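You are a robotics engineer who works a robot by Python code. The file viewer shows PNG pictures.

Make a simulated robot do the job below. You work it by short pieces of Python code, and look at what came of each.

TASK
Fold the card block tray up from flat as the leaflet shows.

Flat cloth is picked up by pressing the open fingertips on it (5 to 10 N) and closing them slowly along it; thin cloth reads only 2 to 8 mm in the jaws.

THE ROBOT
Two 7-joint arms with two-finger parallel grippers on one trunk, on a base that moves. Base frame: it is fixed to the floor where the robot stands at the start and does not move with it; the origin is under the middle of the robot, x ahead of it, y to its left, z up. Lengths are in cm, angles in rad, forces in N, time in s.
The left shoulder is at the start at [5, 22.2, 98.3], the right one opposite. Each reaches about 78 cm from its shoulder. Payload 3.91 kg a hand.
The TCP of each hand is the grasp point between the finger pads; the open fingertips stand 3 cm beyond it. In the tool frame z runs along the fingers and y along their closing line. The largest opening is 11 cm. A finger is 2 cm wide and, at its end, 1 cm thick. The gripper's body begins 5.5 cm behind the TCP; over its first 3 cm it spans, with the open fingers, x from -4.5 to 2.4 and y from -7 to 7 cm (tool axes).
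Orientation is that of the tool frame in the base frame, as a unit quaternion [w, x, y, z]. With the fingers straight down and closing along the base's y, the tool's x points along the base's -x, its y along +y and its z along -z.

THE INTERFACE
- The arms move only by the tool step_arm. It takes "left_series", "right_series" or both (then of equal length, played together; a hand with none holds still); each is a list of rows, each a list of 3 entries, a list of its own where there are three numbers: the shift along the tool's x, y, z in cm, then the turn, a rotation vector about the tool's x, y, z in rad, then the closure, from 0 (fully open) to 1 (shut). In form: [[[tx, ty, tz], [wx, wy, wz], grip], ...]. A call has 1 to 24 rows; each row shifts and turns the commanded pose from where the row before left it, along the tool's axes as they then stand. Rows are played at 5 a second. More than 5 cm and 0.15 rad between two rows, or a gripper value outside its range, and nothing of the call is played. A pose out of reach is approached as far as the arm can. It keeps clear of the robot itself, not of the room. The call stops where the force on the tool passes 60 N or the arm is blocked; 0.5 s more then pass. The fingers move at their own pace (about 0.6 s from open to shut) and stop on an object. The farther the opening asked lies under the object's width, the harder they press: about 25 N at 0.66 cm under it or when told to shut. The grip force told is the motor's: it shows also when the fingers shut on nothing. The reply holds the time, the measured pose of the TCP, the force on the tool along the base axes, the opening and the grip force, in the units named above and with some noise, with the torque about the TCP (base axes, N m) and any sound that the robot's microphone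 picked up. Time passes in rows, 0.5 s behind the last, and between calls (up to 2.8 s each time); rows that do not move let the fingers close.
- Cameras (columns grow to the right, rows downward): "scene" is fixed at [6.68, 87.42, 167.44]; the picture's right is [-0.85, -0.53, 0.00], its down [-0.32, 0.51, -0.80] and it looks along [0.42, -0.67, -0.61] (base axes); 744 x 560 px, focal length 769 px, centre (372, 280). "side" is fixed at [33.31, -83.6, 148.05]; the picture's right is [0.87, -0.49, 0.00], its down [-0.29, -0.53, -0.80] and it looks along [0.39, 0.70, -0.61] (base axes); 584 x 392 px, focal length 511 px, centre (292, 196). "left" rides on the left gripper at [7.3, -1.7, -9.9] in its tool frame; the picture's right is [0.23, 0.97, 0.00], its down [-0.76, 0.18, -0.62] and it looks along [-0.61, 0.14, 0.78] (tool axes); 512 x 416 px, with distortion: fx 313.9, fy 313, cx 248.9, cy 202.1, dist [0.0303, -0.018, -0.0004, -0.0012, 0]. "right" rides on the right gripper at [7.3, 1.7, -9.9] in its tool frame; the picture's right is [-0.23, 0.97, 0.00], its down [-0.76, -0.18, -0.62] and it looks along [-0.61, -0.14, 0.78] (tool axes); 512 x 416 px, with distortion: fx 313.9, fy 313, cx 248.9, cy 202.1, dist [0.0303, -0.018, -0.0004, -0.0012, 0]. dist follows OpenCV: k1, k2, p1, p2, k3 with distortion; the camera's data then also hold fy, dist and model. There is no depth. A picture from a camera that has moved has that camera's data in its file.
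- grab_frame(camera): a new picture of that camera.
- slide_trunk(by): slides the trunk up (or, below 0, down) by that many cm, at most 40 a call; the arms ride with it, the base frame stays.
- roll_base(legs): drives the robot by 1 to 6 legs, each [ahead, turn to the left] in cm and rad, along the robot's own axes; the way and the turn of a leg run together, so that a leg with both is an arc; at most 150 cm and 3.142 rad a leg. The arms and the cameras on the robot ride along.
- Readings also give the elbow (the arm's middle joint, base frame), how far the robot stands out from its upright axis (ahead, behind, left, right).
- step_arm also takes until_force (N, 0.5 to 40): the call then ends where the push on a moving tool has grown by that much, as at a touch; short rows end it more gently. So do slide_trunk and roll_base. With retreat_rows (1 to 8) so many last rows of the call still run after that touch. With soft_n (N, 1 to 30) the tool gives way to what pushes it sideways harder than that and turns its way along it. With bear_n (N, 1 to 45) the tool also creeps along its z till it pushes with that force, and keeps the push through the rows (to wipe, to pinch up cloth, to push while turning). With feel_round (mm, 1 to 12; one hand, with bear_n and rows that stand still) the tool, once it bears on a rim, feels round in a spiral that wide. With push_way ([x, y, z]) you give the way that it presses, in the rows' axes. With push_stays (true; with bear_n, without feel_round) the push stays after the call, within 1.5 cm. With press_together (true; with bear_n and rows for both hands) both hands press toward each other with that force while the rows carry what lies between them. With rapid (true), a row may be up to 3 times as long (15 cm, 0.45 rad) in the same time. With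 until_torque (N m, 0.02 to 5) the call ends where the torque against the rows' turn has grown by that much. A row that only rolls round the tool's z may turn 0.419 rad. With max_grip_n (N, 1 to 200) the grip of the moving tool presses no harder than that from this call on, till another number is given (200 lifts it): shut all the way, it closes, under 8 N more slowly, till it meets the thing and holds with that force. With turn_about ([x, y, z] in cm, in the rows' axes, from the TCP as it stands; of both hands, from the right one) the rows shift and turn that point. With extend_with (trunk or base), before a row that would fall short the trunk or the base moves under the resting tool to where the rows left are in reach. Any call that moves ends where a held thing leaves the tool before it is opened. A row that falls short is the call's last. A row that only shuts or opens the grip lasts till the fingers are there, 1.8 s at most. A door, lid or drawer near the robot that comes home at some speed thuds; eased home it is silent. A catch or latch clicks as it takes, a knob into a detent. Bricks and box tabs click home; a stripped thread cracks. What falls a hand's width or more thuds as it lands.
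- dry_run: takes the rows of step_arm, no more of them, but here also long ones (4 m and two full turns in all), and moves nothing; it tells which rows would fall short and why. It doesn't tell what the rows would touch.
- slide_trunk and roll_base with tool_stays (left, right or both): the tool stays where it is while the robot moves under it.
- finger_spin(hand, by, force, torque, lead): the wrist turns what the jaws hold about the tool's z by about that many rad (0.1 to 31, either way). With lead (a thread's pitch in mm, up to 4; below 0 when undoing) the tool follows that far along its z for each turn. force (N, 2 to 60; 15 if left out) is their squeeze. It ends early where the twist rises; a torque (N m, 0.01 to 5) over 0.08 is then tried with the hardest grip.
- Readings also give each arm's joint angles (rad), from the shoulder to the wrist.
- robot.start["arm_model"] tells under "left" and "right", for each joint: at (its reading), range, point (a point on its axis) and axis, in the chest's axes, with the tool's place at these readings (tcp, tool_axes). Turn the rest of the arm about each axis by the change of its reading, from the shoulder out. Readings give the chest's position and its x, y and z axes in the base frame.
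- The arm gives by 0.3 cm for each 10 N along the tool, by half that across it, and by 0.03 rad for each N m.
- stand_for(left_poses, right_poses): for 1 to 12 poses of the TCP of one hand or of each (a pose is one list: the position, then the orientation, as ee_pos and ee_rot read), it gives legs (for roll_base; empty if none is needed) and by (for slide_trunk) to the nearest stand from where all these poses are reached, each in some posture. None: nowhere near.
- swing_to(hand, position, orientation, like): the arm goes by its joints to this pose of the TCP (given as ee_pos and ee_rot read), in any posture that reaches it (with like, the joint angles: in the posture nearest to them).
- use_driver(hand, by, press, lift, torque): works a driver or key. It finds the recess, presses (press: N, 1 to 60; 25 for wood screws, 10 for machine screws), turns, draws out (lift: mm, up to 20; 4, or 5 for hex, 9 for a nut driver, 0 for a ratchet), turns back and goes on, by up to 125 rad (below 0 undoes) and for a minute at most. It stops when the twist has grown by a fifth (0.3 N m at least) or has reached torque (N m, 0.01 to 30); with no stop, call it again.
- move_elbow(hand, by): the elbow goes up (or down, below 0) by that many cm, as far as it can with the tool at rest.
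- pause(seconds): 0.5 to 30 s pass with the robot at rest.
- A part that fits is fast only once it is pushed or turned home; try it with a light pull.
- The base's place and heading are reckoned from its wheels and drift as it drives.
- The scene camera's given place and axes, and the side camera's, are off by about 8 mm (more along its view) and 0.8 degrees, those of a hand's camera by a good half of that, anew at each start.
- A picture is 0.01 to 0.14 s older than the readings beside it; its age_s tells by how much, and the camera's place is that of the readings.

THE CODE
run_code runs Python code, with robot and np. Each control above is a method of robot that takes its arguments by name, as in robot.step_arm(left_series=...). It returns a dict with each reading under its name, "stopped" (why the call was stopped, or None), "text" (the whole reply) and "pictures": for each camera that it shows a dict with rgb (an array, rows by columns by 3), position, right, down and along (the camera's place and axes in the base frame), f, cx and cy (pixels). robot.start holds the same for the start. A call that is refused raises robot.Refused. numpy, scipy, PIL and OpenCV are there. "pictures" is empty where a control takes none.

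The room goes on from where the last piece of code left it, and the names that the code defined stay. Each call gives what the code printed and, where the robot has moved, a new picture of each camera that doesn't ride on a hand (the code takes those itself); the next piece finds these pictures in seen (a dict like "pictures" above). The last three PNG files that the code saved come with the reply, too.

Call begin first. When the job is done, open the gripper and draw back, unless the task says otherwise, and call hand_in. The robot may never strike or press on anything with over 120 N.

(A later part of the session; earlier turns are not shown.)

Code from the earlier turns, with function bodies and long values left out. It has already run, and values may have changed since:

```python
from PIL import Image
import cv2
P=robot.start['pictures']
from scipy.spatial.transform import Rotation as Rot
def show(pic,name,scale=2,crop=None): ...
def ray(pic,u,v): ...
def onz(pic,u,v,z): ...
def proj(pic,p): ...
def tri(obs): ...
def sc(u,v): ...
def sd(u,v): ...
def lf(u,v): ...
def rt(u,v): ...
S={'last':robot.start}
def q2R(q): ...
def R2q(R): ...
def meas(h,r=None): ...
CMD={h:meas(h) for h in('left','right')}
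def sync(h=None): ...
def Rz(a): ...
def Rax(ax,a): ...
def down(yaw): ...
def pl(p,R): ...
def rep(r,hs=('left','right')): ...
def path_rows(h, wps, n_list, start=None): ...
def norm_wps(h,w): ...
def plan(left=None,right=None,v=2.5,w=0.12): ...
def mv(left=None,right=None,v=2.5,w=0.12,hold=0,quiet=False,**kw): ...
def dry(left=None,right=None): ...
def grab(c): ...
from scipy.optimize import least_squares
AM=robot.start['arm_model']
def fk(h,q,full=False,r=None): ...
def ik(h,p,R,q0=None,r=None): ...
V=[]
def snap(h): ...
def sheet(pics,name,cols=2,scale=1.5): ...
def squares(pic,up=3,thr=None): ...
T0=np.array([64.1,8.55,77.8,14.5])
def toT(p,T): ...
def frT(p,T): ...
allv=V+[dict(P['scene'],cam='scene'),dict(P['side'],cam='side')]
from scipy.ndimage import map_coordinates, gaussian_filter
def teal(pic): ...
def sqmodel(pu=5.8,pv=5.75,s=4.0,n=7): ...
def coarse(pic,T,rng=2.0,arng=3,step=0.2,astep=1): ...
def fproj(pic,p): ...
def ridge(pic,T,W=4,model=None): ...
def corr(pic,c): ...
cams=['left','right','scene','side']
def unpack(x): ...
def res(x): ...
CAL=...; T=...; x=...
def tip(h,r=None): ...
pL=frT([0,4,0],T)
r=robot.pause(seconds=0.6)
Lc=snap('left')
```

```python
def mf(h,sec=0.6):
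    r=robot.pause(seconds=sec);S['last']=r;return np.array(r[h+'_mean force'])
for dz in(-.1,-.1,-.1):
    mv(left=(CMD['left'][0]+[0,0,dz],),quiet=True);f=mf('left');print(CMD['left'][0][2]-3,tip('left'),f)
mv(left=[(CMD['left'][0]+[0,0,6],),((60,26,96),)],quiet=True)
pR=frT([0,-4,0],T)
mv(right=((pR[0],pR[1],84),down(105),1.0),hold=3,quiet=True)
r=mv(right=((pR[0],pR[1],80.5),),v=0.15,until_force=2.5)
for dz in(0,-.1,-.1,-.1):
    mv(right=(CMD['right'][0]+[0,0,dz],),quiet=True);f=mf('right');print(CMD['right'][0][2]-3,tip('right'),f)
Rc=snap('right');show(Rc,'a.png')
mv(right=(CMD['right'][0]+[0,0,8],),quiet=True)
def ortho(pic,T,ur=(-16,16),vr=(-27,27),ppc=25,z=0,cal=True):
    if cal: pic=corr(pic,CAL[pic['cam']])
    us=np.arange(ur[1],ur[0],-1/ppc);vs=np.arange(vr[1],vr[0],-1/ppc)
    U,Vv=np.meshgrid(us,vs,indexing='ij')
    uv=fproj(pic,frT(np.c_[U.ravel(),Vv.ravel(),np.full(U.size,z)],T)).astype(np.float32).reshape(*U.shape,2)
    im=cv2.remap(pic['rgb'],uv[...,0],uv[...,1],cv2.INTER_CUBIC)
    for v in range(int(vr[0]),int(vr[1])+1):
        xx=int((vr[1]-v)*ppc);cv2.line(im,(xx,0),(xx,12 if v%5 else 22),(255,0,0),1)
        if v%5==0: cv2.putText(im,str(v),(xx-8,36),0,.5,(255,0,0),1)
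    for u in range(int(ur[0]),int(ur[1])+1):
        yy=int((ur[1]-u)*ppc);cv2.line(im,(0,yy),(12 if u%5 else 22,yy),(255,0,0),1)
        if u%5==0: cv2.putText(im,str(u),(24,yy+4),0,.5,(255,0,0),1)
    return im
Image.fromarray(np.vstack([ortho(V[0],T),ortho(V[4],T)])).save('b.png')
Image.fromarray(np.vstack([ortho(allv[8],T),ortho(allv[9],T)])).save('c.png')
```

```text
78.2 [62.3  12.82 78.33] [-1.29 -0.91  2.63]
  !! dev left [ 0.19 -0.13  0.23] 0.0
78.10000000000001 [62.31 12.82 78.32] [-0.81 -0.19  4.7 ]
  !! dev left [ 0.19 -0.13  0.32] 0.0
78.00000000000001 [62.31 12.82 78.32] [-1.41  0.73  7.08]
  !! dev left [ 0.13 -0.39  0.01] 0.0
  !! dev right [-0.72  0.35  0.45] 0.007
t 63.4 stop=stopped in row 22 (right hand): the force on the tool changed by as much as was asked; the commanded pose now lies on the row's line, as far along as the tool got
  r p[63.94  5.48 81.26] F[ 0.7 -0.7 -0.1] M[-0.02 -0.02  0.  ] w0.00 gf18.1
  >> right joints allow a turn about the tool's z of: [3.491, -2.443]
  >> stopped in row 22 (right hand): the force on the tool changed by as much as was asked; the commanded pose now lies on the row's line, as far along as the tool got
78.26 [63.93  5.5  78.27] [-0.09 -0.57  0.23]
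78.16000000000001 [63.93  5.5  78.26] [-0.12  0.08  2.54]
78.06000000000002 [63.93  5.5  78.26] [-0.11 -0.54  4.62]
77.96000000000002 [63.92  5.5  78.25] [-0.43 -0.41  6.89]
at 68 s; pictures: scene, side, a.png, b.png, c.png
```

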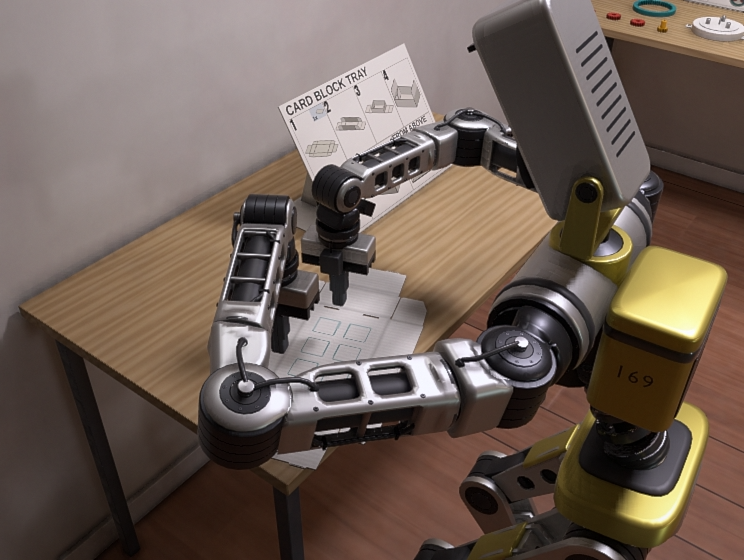

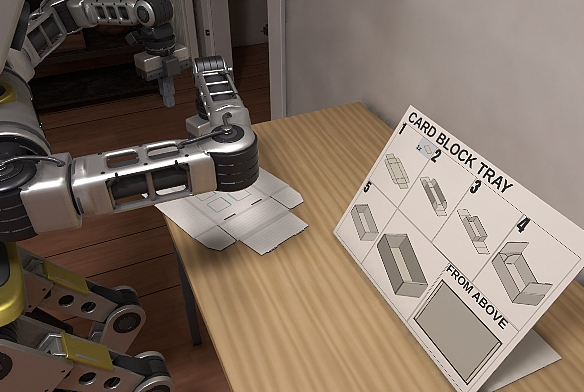

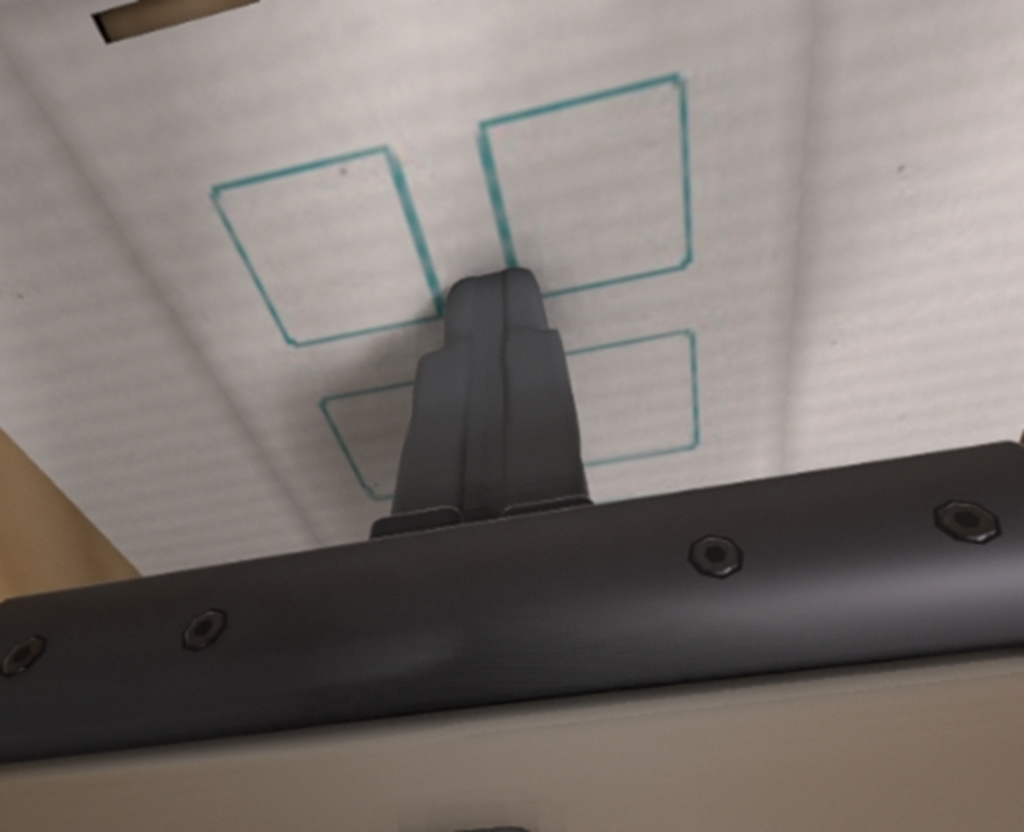

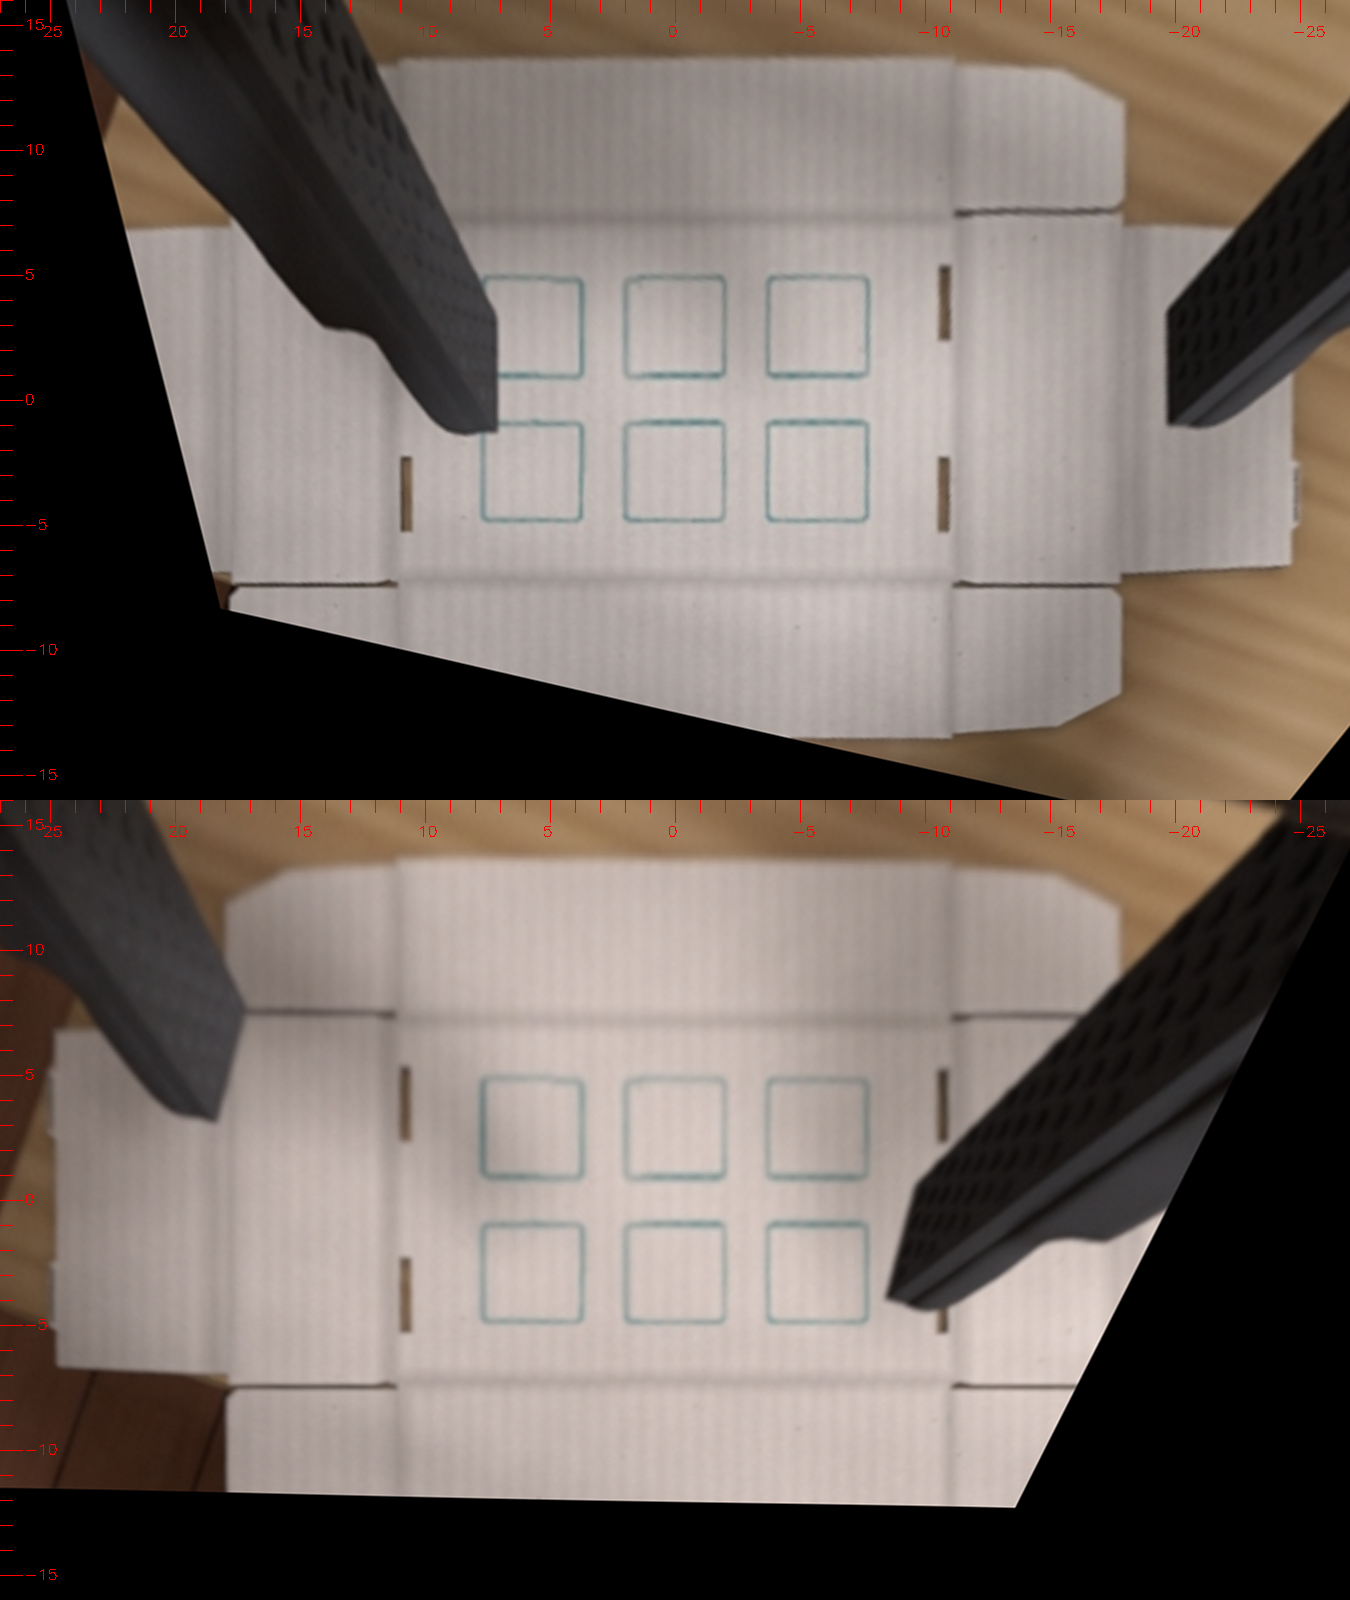

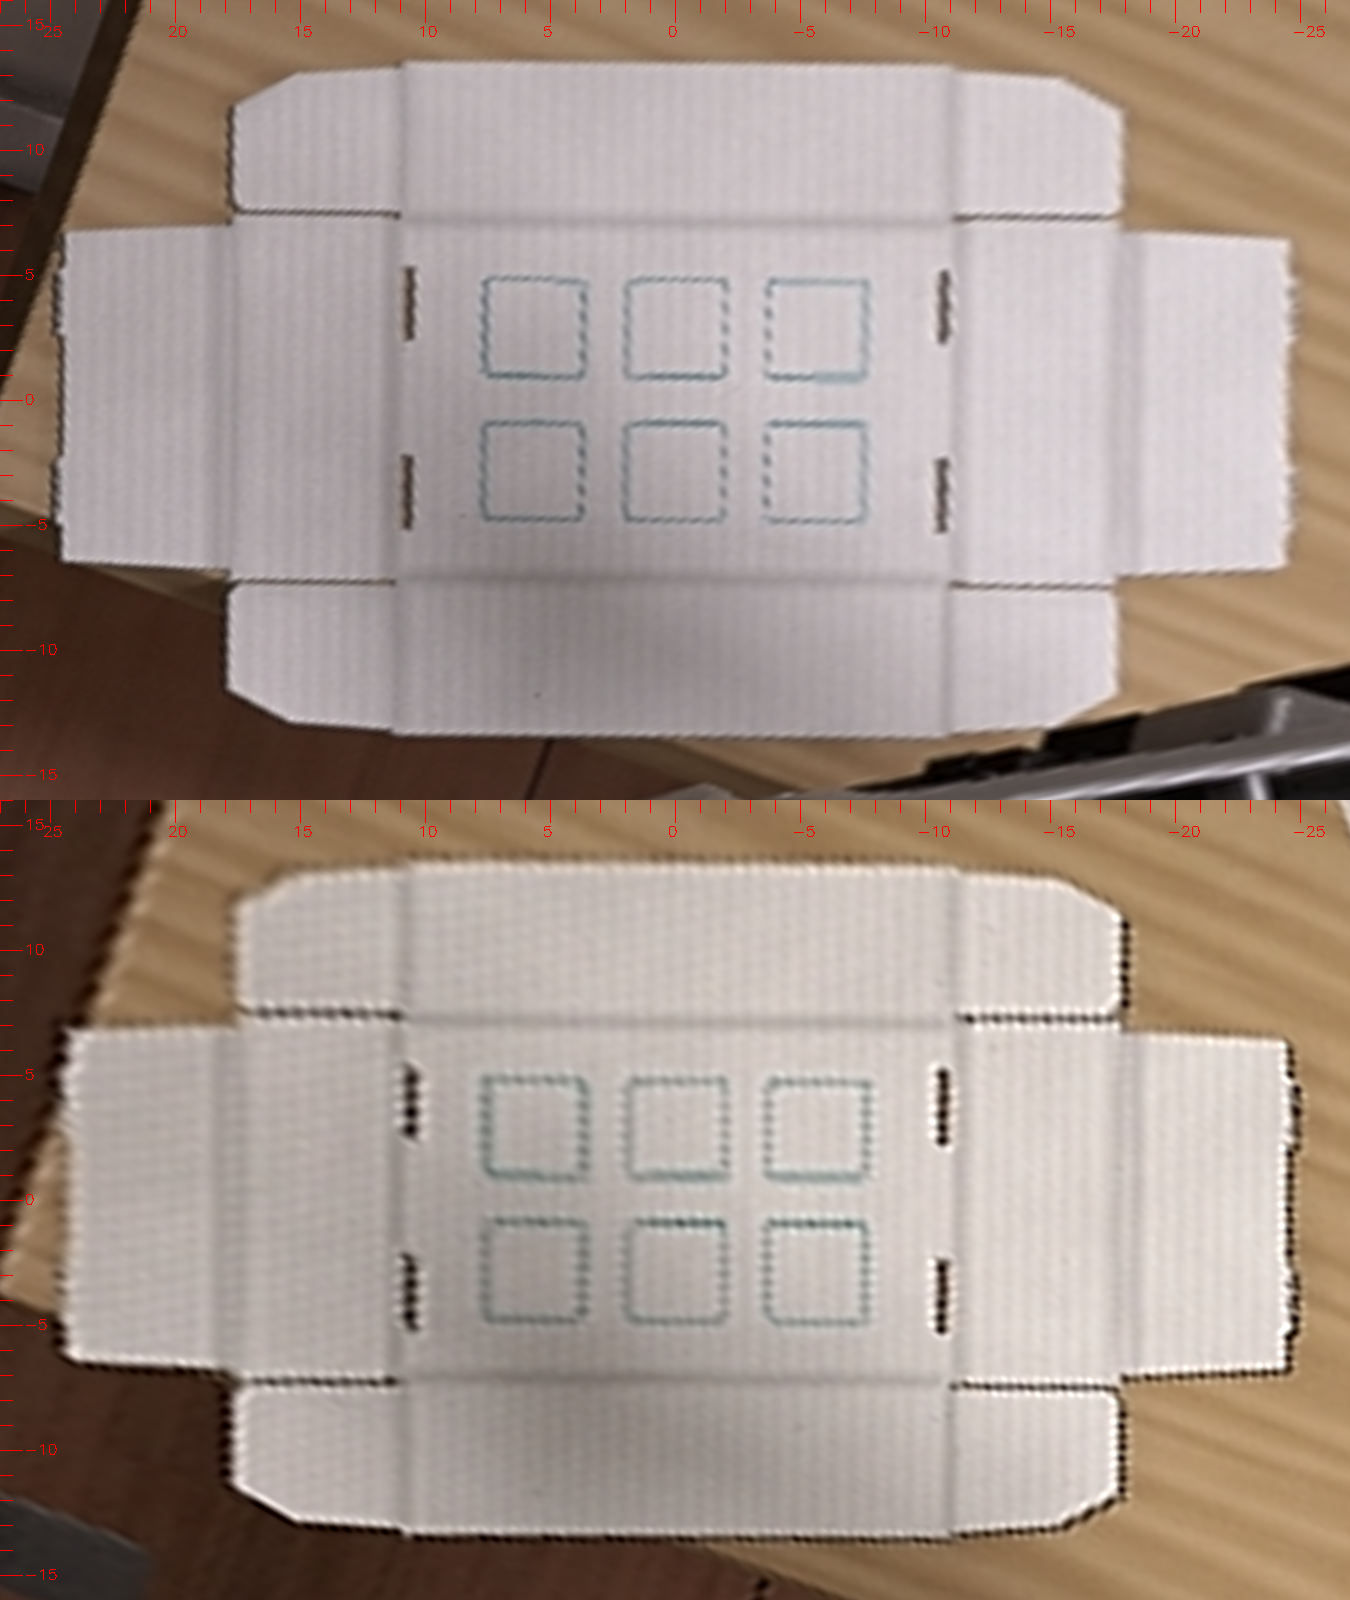

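```python
T[2]=78.27
def syncp(h): CMD[h]=(meas(h)[0],CMD[h][1])
def go(left=None,right=None,fix=True,**kw):
    # free-air move with a correction at the end
    kw.setdefault('quiet',True)
    import io,contextlib
    b=io.StringIO()
    with contextlib.redirect_stdout(b): r=mv(left=left,right=right,**kw)
    if r['stopped']: print(b.getvalue()); return r
    hs=[h for h,x in(('left',left),('right',right)) if x is not None]
    tg={}
    for h in hs:
        e=np.linalg.norm(meas(h)[0]-CMD[h][0]);ea=np.linalg.norm(Rot.from_matrix(meas(h)[1].T@CMD[h][1]).as_rotvec())
        if e>1.5 or ea>0.05: print('  !! big dev',h,meas(h)[0]-CMD[h][0],ea,r['text'][-400:]); sync(h); continue
        if e>0.08 or ea>0.012: tg[h]=(CMD[h][0].copy(),CMD[h][1].copy())
        if ea>0.012: sync(h)
        else: syncp(h)
    if tg and fix: r=mv(**tg,quiet=True)
    return r
def RT(yaw,tilt_ax=None,tilt=0,T_=None):
    # orientation in the tray frame: yaw about z, then tilt about a tray axis
    T_=T if T_ is None else T_
    R=down(yaw)
    if tilt: R=Rax(tilt_ax,tilt)@R
    return Rz(T_[3])@R
def at(pt,R,g=None,off=(0,0,3)):
    # pose such that tool point off lies at tray point pt
    return (frT(pt,T)-R@np.array(off,float),R,g)
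def tipT(h,off=(0,0,3)):
    p,R=meas(h);return toT(p+R@np.array(off,float),T)
def panels(a):
    # a: dict of angles in degrees
    out={};g=lambda k:a.get(k,0)
    out['base']=np.array([[7.2,11.2,0],[7.2,-11.2,0],[-7.2,-11.2,0],[-7.2,11.2,0]])
    for su,nu in((1,'F'),(-1,'N')):
        Rw=Rax([0,-su,0],g(nu));o=np.array([su*7.2,0,0])
        out[nu]=np.array([[0,11,0],[su*6.35,11,0],[su*6.35,-11,0],[0,-11,0]])@Rw.T+o
        for sv,nv in((1,'L'),(-1,'R')):
            Re=Rax([sv,0,0],g(nu+nv))
            e=np.array([[su*.3,0,0],[su*6.1,0,0],[su*5.8,sv*4.3,0],[su*4.5,sv*6.8,0],[su*.3,sv*6.8,0]])@Re.T+[0,sv*11,0]
            out[nu+nv]=e@Rw.T+o
    for sv,nv in((1,'L'),(-1,'R')):
        o=np.array([0,sv*11.2,0]);an=0
        for k,l,w0,w1 in((nv,6.6,7.35,7.35),(nv+'s',.65,6.95,6.95),(nv+'i',6.2,6.95,6.65)):
            an+=g(k);d=Rax([sv,0,0],an)@np.array([0,sv*l,0])
            out[k]=np.array([o+[w0,0,0],o+d+[w1,0,0],o+d-[w1,0,0],o-[w0,0,0]]);o=o+d
    return out
def overlay(pic,a,scale=2,crop=None,T_=None,keys=None):
    T_=T if T_ is None else T_
    pc=corr(pic,CAL[pic['cam']]);im=pic['rgb']
    x0,y0=0,0
    if crop: x0,y0,x1,y1=crop;im=im[y0:y1,x0:x1]
    im=cv2.resize(im,None,fx=scale,fy=scale,interpolation=cv2.INTER_CUBIC)
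    if a is not None:
      for k,q in panels(a).items():
        if keys and k not in keys: continue
        pts=np.concatenate([np.linspace(q[i],q[(i+1)%len(q)],8) for i in range(len(q))])
        uv=(fproj(pc,frT(pts,T_))-[x0,y0]+.5)*scale-.5
        cv2.polylines(im,[np.round(uv*4).astype(np.int32)],True,(255,0,0),1,cv2.LINE_AA,2)
    return im
def views(a=None,names=('scene','side','left','right'),fn='a.png'):
    global LV
    LV={c:snap(c) for c in names};ims=[]
    for c in names:
        if c in('scene','side'):
            u,v=fproj(LV[c],T[:3]+[0,0,2])[0];w,h,s=(128,104,3) if c=='scene' else (96,78,4)
            H,Wd=LV[c]['rgb'].shape[:2];x0=int(np.clip(u-w,0,Wd-2*w));y0=int(np.clip(v-h,0,H-2*h))
            ims.append(overlay(LV[c],a,s,(x0,y0,x0+2*w,y0+2*h)))
        else: ims.append(overlay(LV[c],a,1.5))
    sheet(ims,fn,2,1)
Rh=RT(180)
Rn=RT(-90,[0,-1,0],35);print(Rn[:,2])
dry(left=[at((-16,9,4),Rn),at((-13,9,-1.5),Rn),at((-3.5,9,4),Rn)],right=at((3,-3.5,0),Rh))
go(left=at((-18,12,6),Rn),right=at((3,-3.5,2),Rh,0.05))
mv(right=at((3,-3.5,-0.6),Rh),v=0.4,hold=3)
views({})
```

```text
[ 0.55  0.15 -0.82]
left hand would fall short: row 2, 3, 4, 5 (row 2: joint 4 at its end (1 is at the shoulder); short by 3.4 cm and 0.087 rad; another posture of the arm reaches the last pose; with extend_with the robot looks for a place from which the rows are in reach)
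  !! big dev left [10.53  5.21  5.1 ] 0.33749000684789915 1]
right_elbow: [56.19, -21.43, 105.39]
left joints allow a turn about the tool's z of: [3.316, -2.618]
right joints allow a turn about the tool's z of: [4.363, -1.571]
trunk travel left (down, up): [-30.9, 17.3]
robot x, y, heading: [20.89, 4.43, 0.011]
stands out: [52.0, 29.3, 49.4, 31.7]
chest position: [21.37, 4.54, 106.29]
chest axes: [[1.0, 0.0097, 0.0], [-0.0097, 1.0, 0.0], [0.0, 0.0, 1.0]]
  !! big dev right [-1.66 -0.49  2.88] 0.7790592871735242 1]
right_elbow: [56.19, -21.43, 105.39]
left joints allow a turn about the tool's z of: [3.316, -2.618]
right joints allow a turn about the tool's z of: [4.363, -1.571]
trunk travel left (down, up): [-30.9, 17.3]
robot x, y, heading: [20.89, 4.43, 0.011]
stands out: [52.0, 29.3, 49.4, 31.7]
chest position: [21.37, 4.54, 106.29]
chest axes: [[1.0, 0.0097, 0.0], [-0.0097, 1.0, 0.0], [0.0, 0.0, 1.0]]
  !! dev right [-0.18  0.14  0.55] 0.013
t 73.7 stop=None
  r p[66.84  6.51 81.22] F[-3.7 -1.  14.5] M[-0.07  0.1  -0.39] w10.42 gf0.1
  >> left_mean force: [0.22, -0.09, 0.04]
  >> right_mean force: [-3.22, -0.31, 14.28]
  >> right joints allow a turn about the tool's z of: [5.236, -0.698]
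at 74 s; pictures: scene, side, a.png
```

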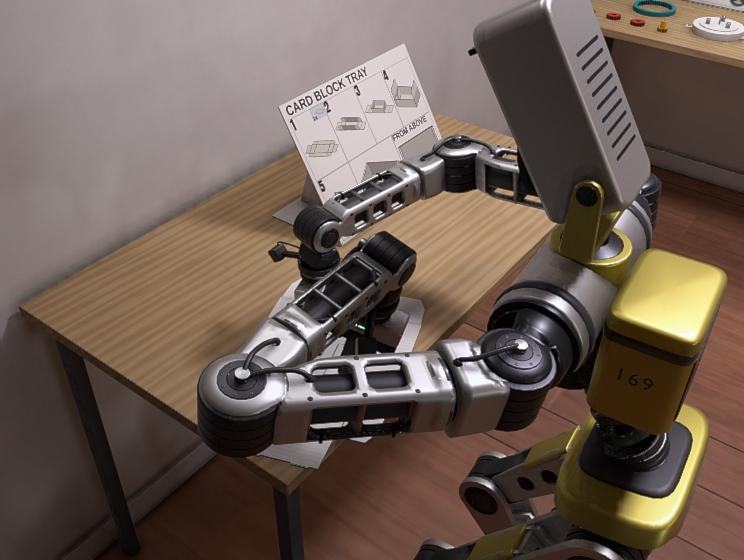

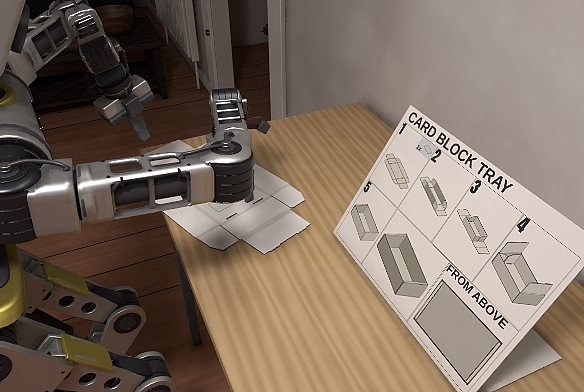

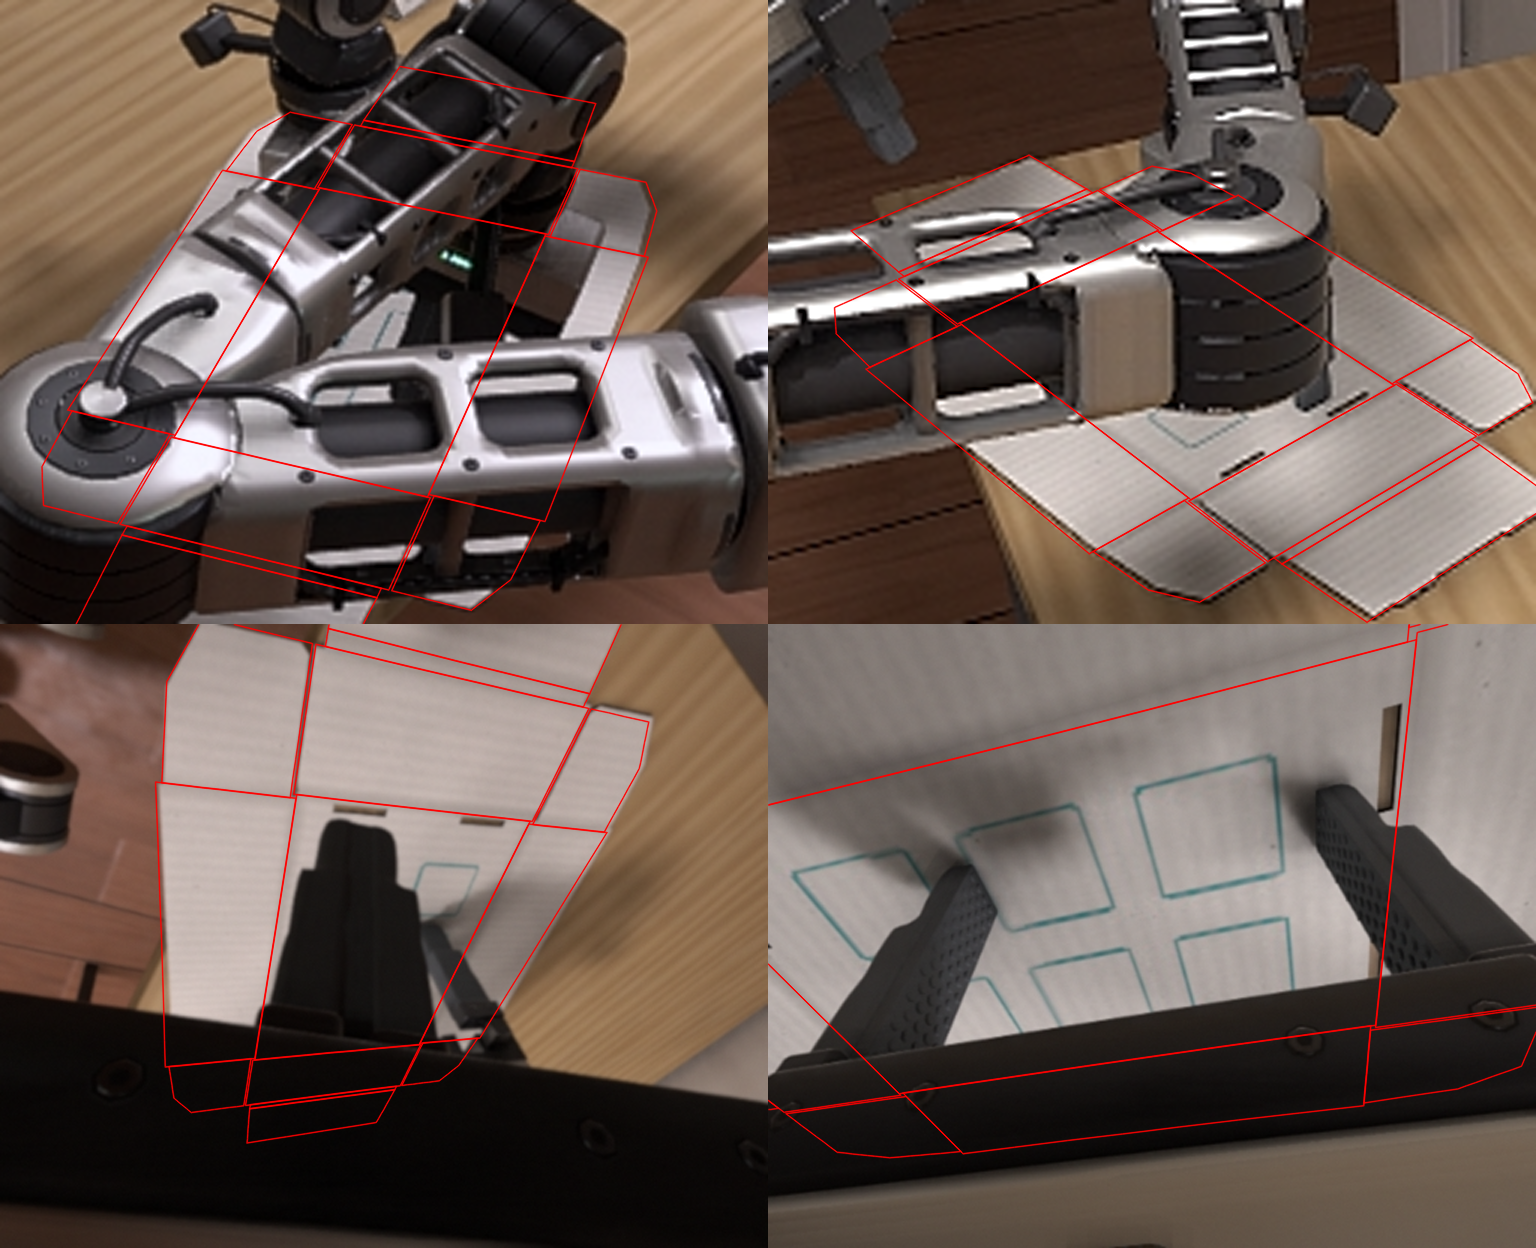

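```python
for q4 in(0.035,1,1.5,2,2.3,2.513):
    q=list(AM['left']['at']);q[3]=q4;p,R,pts=fk('left',q,True);print(q4,np.linalg.norm(pts[5]-pts[1]))
def test(h,poses,dx=0,dy=0,dz=0):
    r=dict(S['last']);r['chest position']=np.array(r['chest position'])+[dx,dy,dz];q=None;out=[]
    for p in poses:
        q,e=ik(h,p[0],p[1],q,r=r);out.append((round(e,2),np.round(q,2).tolist()))
    return out
ps=[at((-16,9,4),Rn),at((-13,9,-1.5),Rn),at((-3.5,9,4),Rn)]
for dx,dz in((0,0),(0,8),(0,14),(-6,0),(-6,8)):
    print(dx,dz,test('left',ps,dx=dx,dz=dz))
    print('   R',test('right',[at((14,-3,0),RT(90)),at((14,-3,0),RT(90,[0,1,0],20))],dx=dx,dz=dz))
print(S['last']['text'])
```

```text
0.035 58.6317086511576
1 53.32118290081118
1.5 45.588129968296066
2 35.02297930125149
2.3 27.592603233895744
2.513 21.932514385949222
0 0 [(2.35, [1.85, -0.1, -2.0, 2.5, 1.28, -1.69, 1.32]), (0.18, [1.79, -0.03, -2.27, 2.5, 0.94, -1.58, 1.34]), (0.0, [2.06, 0.31, -2.27, 2.43, 1.02, -1.31, 0.89])]
   R [(0.0, [1.45, -0.29, -1.58, 0.39, 1.51, -1.48, -1.14]), (5.09, [1.46, -0.39, -1.6, 0.14, 1.63, -1.63, -1.29])]
0 8 [(0.0, [1.3, 0.13, -2.15, 2.48, 0.67, -2.0, 1.12]), (0.0, [1.29, 0.2, -2.28, 2.32, 0.51, -1.8, 1.05]), (0.0, [1.54, 0.44, -2.15, 2.31, 0.65, -1.57, 0.75])]
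   R [(0.65, [1.3, -0.39, -1.58, 0.15, 1.44, -1.32, -1.26]), (6.06, [1.31, -0.38, -1.54, 0.14, 1.49, -1.48, -1.3])]
0 14 [(0.0, [1.09, 0.21, -2.21, 2.33, 0.39, -1.95, 0.97]), (0.0, [1.09, 0.26, -2.29, 2.14, 0.31, -1.74, 0.94]), (0.0, [1.35, 0.44, -2.18, 2.17, 0.47, -1.54, 0.73])]
   R [(1.93, [1.19, -0.39, -1.59, 0.14, 1.39, -1.18, -1.27]), (7.25, [1.21, -0.36, -1.55, 0.14, 1.45, -1.35, -1.31])]
-6 0 [(0.15, [1.55, 0.29, -1.85, 2.5, 0.95, -1.9, 0.88]), (0.0, [1.5, 0.36, -2.03, 2.39, 0.73, -1.74, 0.81]), (0.0, [1.67, 0.56, -1.91, 2.24, 0.9, -1.54, 0.45])]
   R [(3.54, [1.46, -0.37, -1.58, 0.14, 1.52, -1.35, -1.32]), (9.0, [1.47, -0.35, -1.59, 0.14, 1.6, -1.51, -1.33])]
-6 8 [(0.0, [1.32, 0.31, -2.03, 2.38, 0.61, -1.87, 0.83]), (0.0, [1.28, 0.35, -2.14, 2.21, 0.48, -1.68, 0.78]), (0.0, [1.48, 0.52, -2.01, 2.13, 0.67, -1.48, 0.51])]
   R [(4.52, [1.32, -0.36, -1.57, 0.14, 1.44, -1.2, -1.31]), (9.9, [1.33, -0.34, -1.55, 0.14, 1.49, -1.37, -1.34])]
t: 73.7
left_ee_pos: [51.38, 20.75, 91.89]
left_ee_rot: [0.083, 0.601, 0.787, 0.108]
left_ft_force: [-0.2, 0.1, 0.0]
left_mean force: [0.22, -0.09, 0.04]
left_moment: [0.01, -0.03, 0.01]
left_grip_width: 0.01
left_finger_force: 19.8
left_joint angles: [1.723, 0.86, -1.538, 2.506, 1.491, -1.665, 0.321]
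left_elbow: [46.62, 47.94, 109.7]
right_ee_pos: [66.84, 6.51, 81.22]
right_ee_rot: [0.0, 0.992, 0.125, 0.0]
right_ft_force: [-3.7, -1.0, 14.5]
right_mean force: [-3.22, -0.31, 14.28]
right_moment: [-0.07, 0.1, -0.39]
right_grip_width: 10.42
right_finger_force: 0.1
right_joint angles: [1.461, 0.159, -1.623, 1.393, 1.477, -1.484, -2.143]
right_elbow: [56.38, -20.1, 103.35]
right joints allow a turn about the tool's z of: [5.236, -0.698]
trunk travel left (down, up): [-30.5, 17.8]
robot x, y, heading: [20.89, 4.43, 0.011]
stands out: [55.7, 29.3, 49.4, 30.8]
chest position: [21.27, 4.51, 106.26]
chest axes: [[1.0, 0.0097, 0.0014], [-0.0097, 1.0, 0.0001], [-0.0014, -0.0001, 1.0]]
at 74 s; pictures: none, as the robot has not moved
```

```python
_mv=mv
def mv(left=None,right=None,v=2.5,w=0.12,check=True,**kw):
    if check:
        RW=plan(left,right,v=30,w=0.6)
        if len(next(iter(RW.values())))<=24:
            t=robot.dry_run(**{h+'_series':[x[0] for x in RW[h]] for h in RW})['text']
            if 'every row is in reach' not in t: raise RuntimeError(t)
    return _mv(left=left,right=right,v=v,w=w,**kw)
go(right=at((3,-3.5,2),Rh))
r=robot.slide_trunk(by=9,tool_stays='both');S['last']=r;sync();rep(r)
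go(left=at((-16,9,4),Rn),right=at((3,-3.5,0.5),Rh))
mv(right=at((3,-3.5,-0.6),Rh),v=0.4,hold=3)
go(left=at((-16,9,-1.8),Rn))
go(left=at((-13.2,9,-1.8),Rn),v=1)
print(tipT('left'),mf('left'))
views({})
```

```text
t 75.8 stop=None
  l p[51.59 20.54 91.77] F[-0.3  0.5  0.2] M[ 0.01 -0.01 -0.02] w0.01 gf19.4
  r p[67.08  6.29 83.1 ] F[0.3 1.2 0. ] M[ 0.02 -0.01 -0.02] w10.48 gf0.1
  >> left hand out of reach, approached as far as the arm can: row 1
Traceback (most recent call last):
  File "code16", line 12, in <module>
    go(left=at((-16,9,4),Rn),right=at((3,-3.5,0.5),Rh))
    ~~^^^^^^^^^^^^^^^^^^^^^^^^^^^^^^^^^^^^^^^^^^^^^^^^^
  File "code14", line 9, in go
    with contextlib.redirect_stdout(b): r=mv(left=left,right=right,**kw)
                                          ~~^^^^^^^^^^^^^^^^^^^^^^^^^^^^
  File "code16", line 8, in mv
    if 'every row is in reach' not in t: raise RuntimeError(t)
                                         ^^^^^^^^^^^^^^^^^^^^^
RuntimeError: left hand would fall short: row 1 (row 1: joint 4 at its end (1 is at the shoulder); short by 12.8 cm and 0.332 rad; the last pose is in reach with the trunk moved by 5.0 cm; with extend_with the robot looks for a place from which the rows are in reach)
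at 76 s; pictures: scene, side
```

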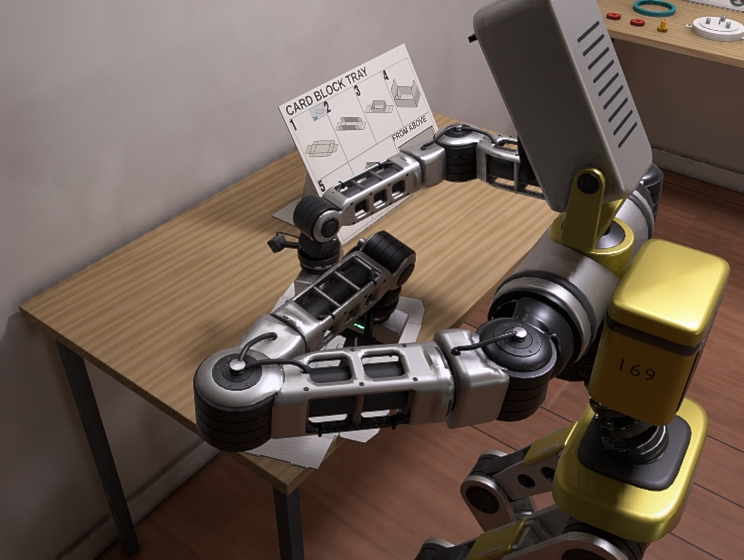

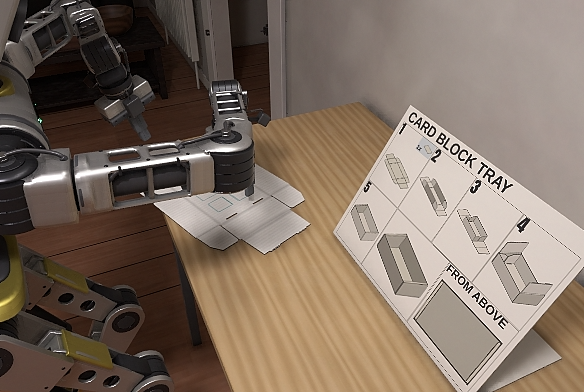

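```python
print(S['last']['chest position'])
go(left=at((-6,13,5),RT(-90,[0,-1,0],15)))
dz=115.5-S['last']['chest position'][2]
r=robot.slide_trunk(by=dz,tool_stays='both');S['last']=r;sync();rep(r);print(r['chest position'])
go(left=at((-16,9,3),Rn),right=at((3,-3.5,0.5),Rh))
mv(right=at((3,-3.5,-0.6),Rh),v=0.4,hold=3)
go(left=at((-16,9,-1.8),Rn))
go(left=at((-13.2,9,-1.8),Rn),v=1)
print(tipT('left'),mf('left'))
views({})
```

```text
[21.34, 4.56, 107.98]
  !! dev left [0.05 0.3  0.18] 0.006
t 79.0 stop=None
  l p[53.33 20.01 86.31] F[-1.   0.   0.2] M[ 0.   -0.02 -0.01] w0.01 gf19.6
  r p[66.94  6.25 83.16] F[ 0.9 -0.4  0. ] M[-0.02 -0.01  0.01] w10.48 gf0.0
[21.41, 4.47, 115.45]
Traceback (most recent call last):
  File "code17", line 6, in <module>
    go(left=at((-16,9,3),Rn),right=at((3,-3.5,0.5),Rh))
    ~~^^^^^^^^^^^^^^^^^^^^^^^^^^^^^^^^^^^^^^^^^^^^^^^^^
  File "code14", line 9, in go
    with contextlib.redirect_stdout(b): r=mv(left=left,right=right,**kw)
                                          ~~^^^^^^^^^^^^^^^^^^^^^^^^^^^^
  File "code16", line 8, in mv
    if 'every row is in reach' not in t: raise RuntimeError(t)
                                         ^^^^^^^^^^^^^^^^^^^^^
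RuntimeError: left hand would fall short: row 1 (row 1: the arm would meet the robot's body; short by 1.0 cm and 0.035 rad; no clear posture reaches the last pose from here; it does with the base -10.0 cm ahead and 0.0 to the left; it does with the tool turned by [-0.07, 0.244, 0.0] rad about the base axes; with extend_with the robot looks for a place from which the rows are in reach)
at 79 s; pictures: scene, side
```

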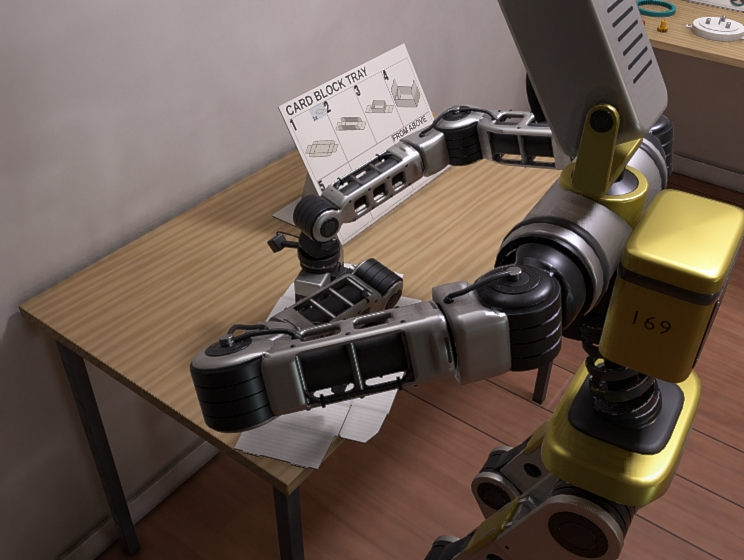

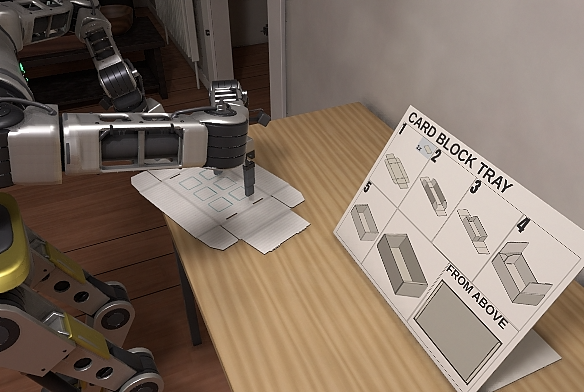

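```python
Rn=RT(-90,[0,-1,0],26)
print((Rz(T[3]).T@Rn))
offn=(0,0.9,3)
go(left=at((-14.2,9,2),Rn,off=offn),right=at((3,-3.5,0.5),Rh))
mv(right=at((3,-3.5,-0.6),Rh),v=0.4,hold=3)
go(left=at((-14.2,9,-2),Rn,off=offn),v=1)
r=mv(left=at((-12.8,9,-2),Rn,off=offn),v=0.3,until_force=3)
print(tipT('left',offn),mf('left'))
views({})
```

```text
[[-0.    0.9   0.44]
 [ 1.    0.    0.  ]
 [-0.    0.44 -0.9 ]]
  !! dev right [-0.12  0.06  0.62] 0.007
t 82.3 stop=None
  r p[66.9   6.43 81.29] F[-1.7 -3.4 10.8] M[-0.08  0.07  0.  ] w10.47 gf0.0
  >> left_mean force: [0.1, -0.12, -0.21]
  >> right_mean force: [-0.89, -3.76, 11.01]
  >> right joints allow a turn about the tool's z of: [5.934, -0.698]
t 85.3 stop=None
  l p[46.22 13.78 78.68] F[-1.  -0.5 -0.5] M[ 0.02  0.   -0.01] w0.01 gf19.8
  >> left joints allow a turn about the tool's z of: [4.363, -3.142]
[-13.04   9.09  -1.9 ] [ 0.05 -0.17 -0.05]
at 86 s; pictures: scene, side, a.png
```

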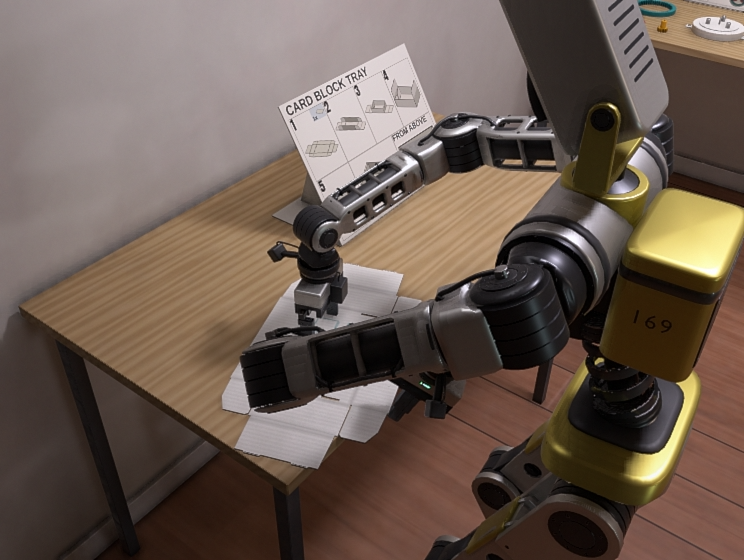

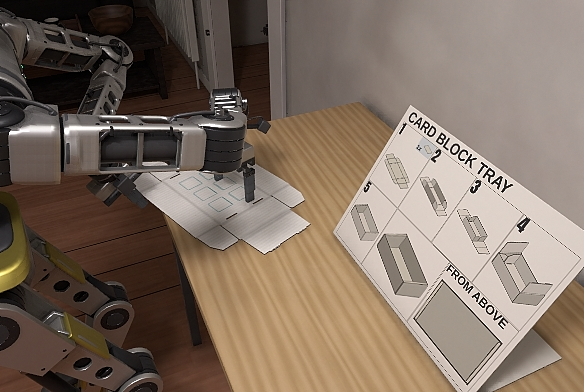

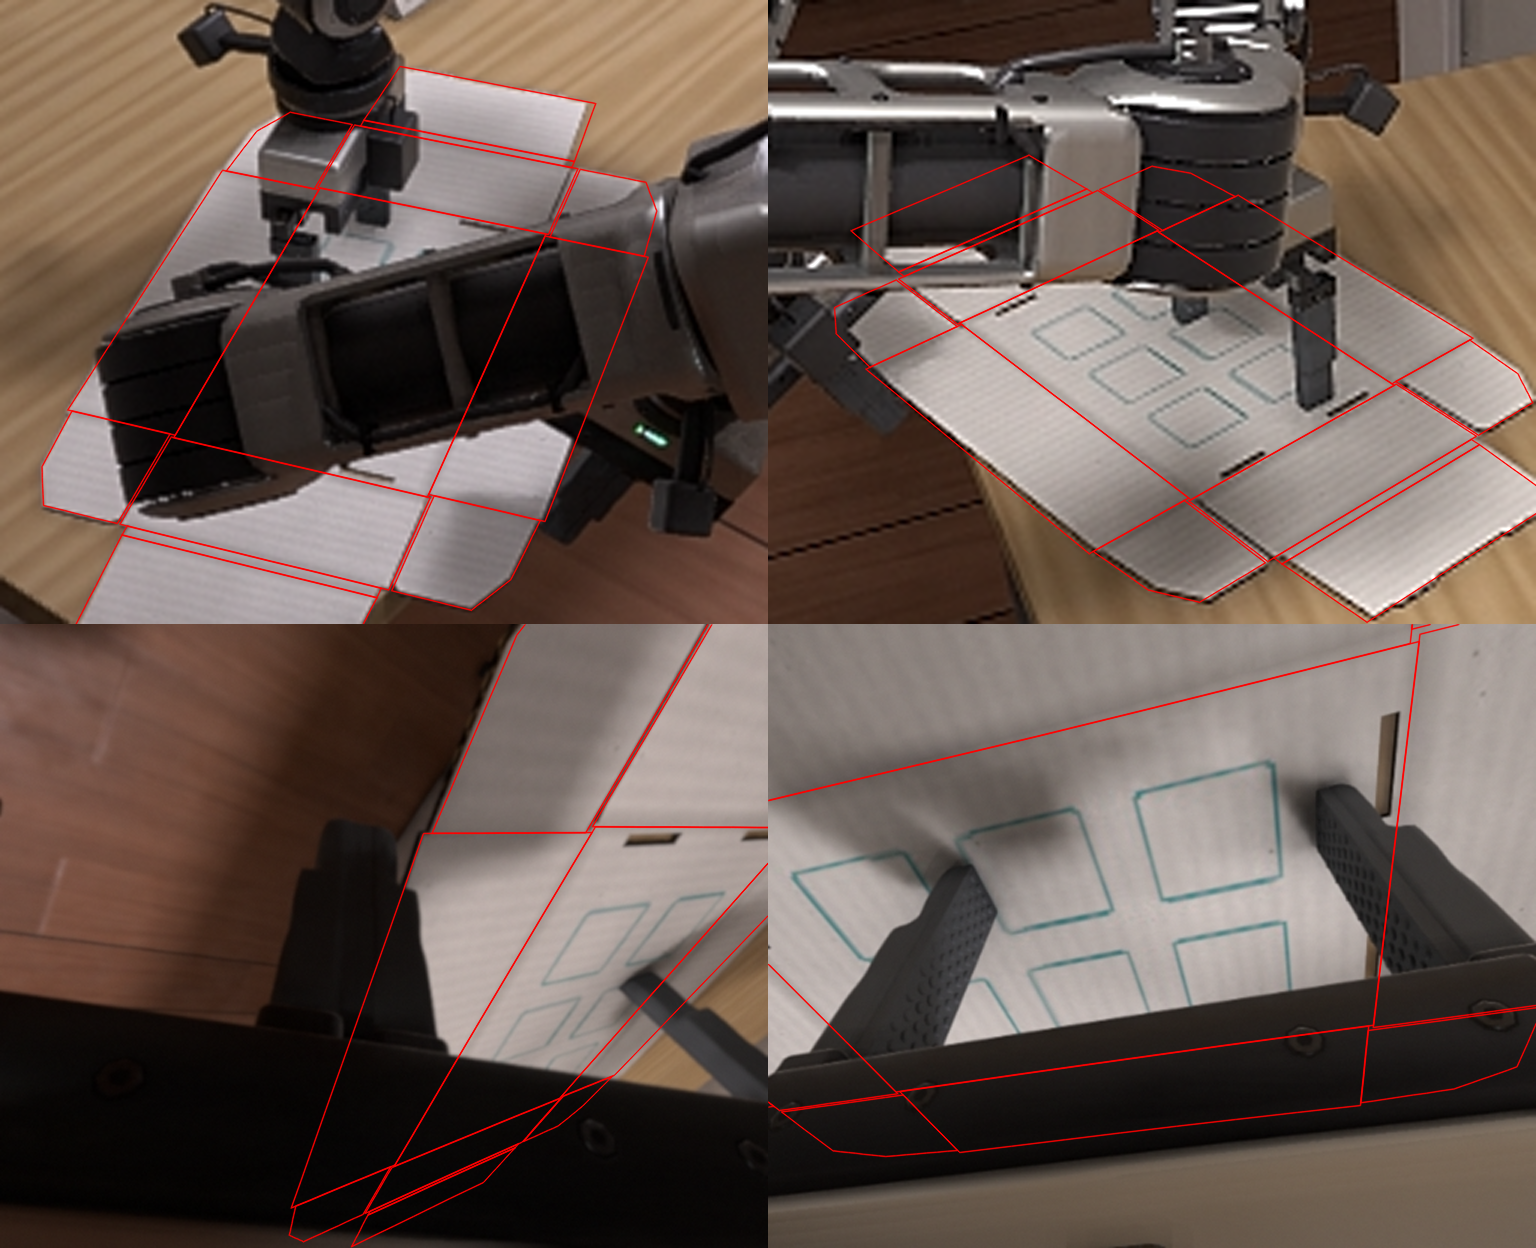

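```python
syncp('left')
def fT(h,sec=0.8): return Rz(T[3]).T@mf(h,sec)
def arcN(phi,r=5.2): return (-7.2-r*np.cos(np.radians(phi)),9,r*np.sin(np.radians(phi))-0.1)
for p in [(-12.7,9,-1),arcN(0),arcN(15),arcN(30),arcN(45)]:
    r=mv(left=at(p,Rn,off=offn),v=0.4,quiet=True,until_force=8)
    print(tipT('left',offn),fT('left'))
    if r['stopped']: break
views({'N':50})
```

```text
[-12.59   8.95  -0.98] [-1.98  2.09 -1.9 ]
[-12.38   8.91  -0.1 ] [-3.6   3.17 -2.69]
  !! dev left [ 0.07 -0.18 -0.33] 0.013
[-12.22   8.84   0.9 ] [-1.82  1.16 -3.54]
[-11.62   9.09   2.4 ] [-2.67 -0.47 -4.02]
[-10.89   8.99   3.41] [-2.77  1.99 -3.5 ]
at 96 s; pictures: scene, side, a.png
```

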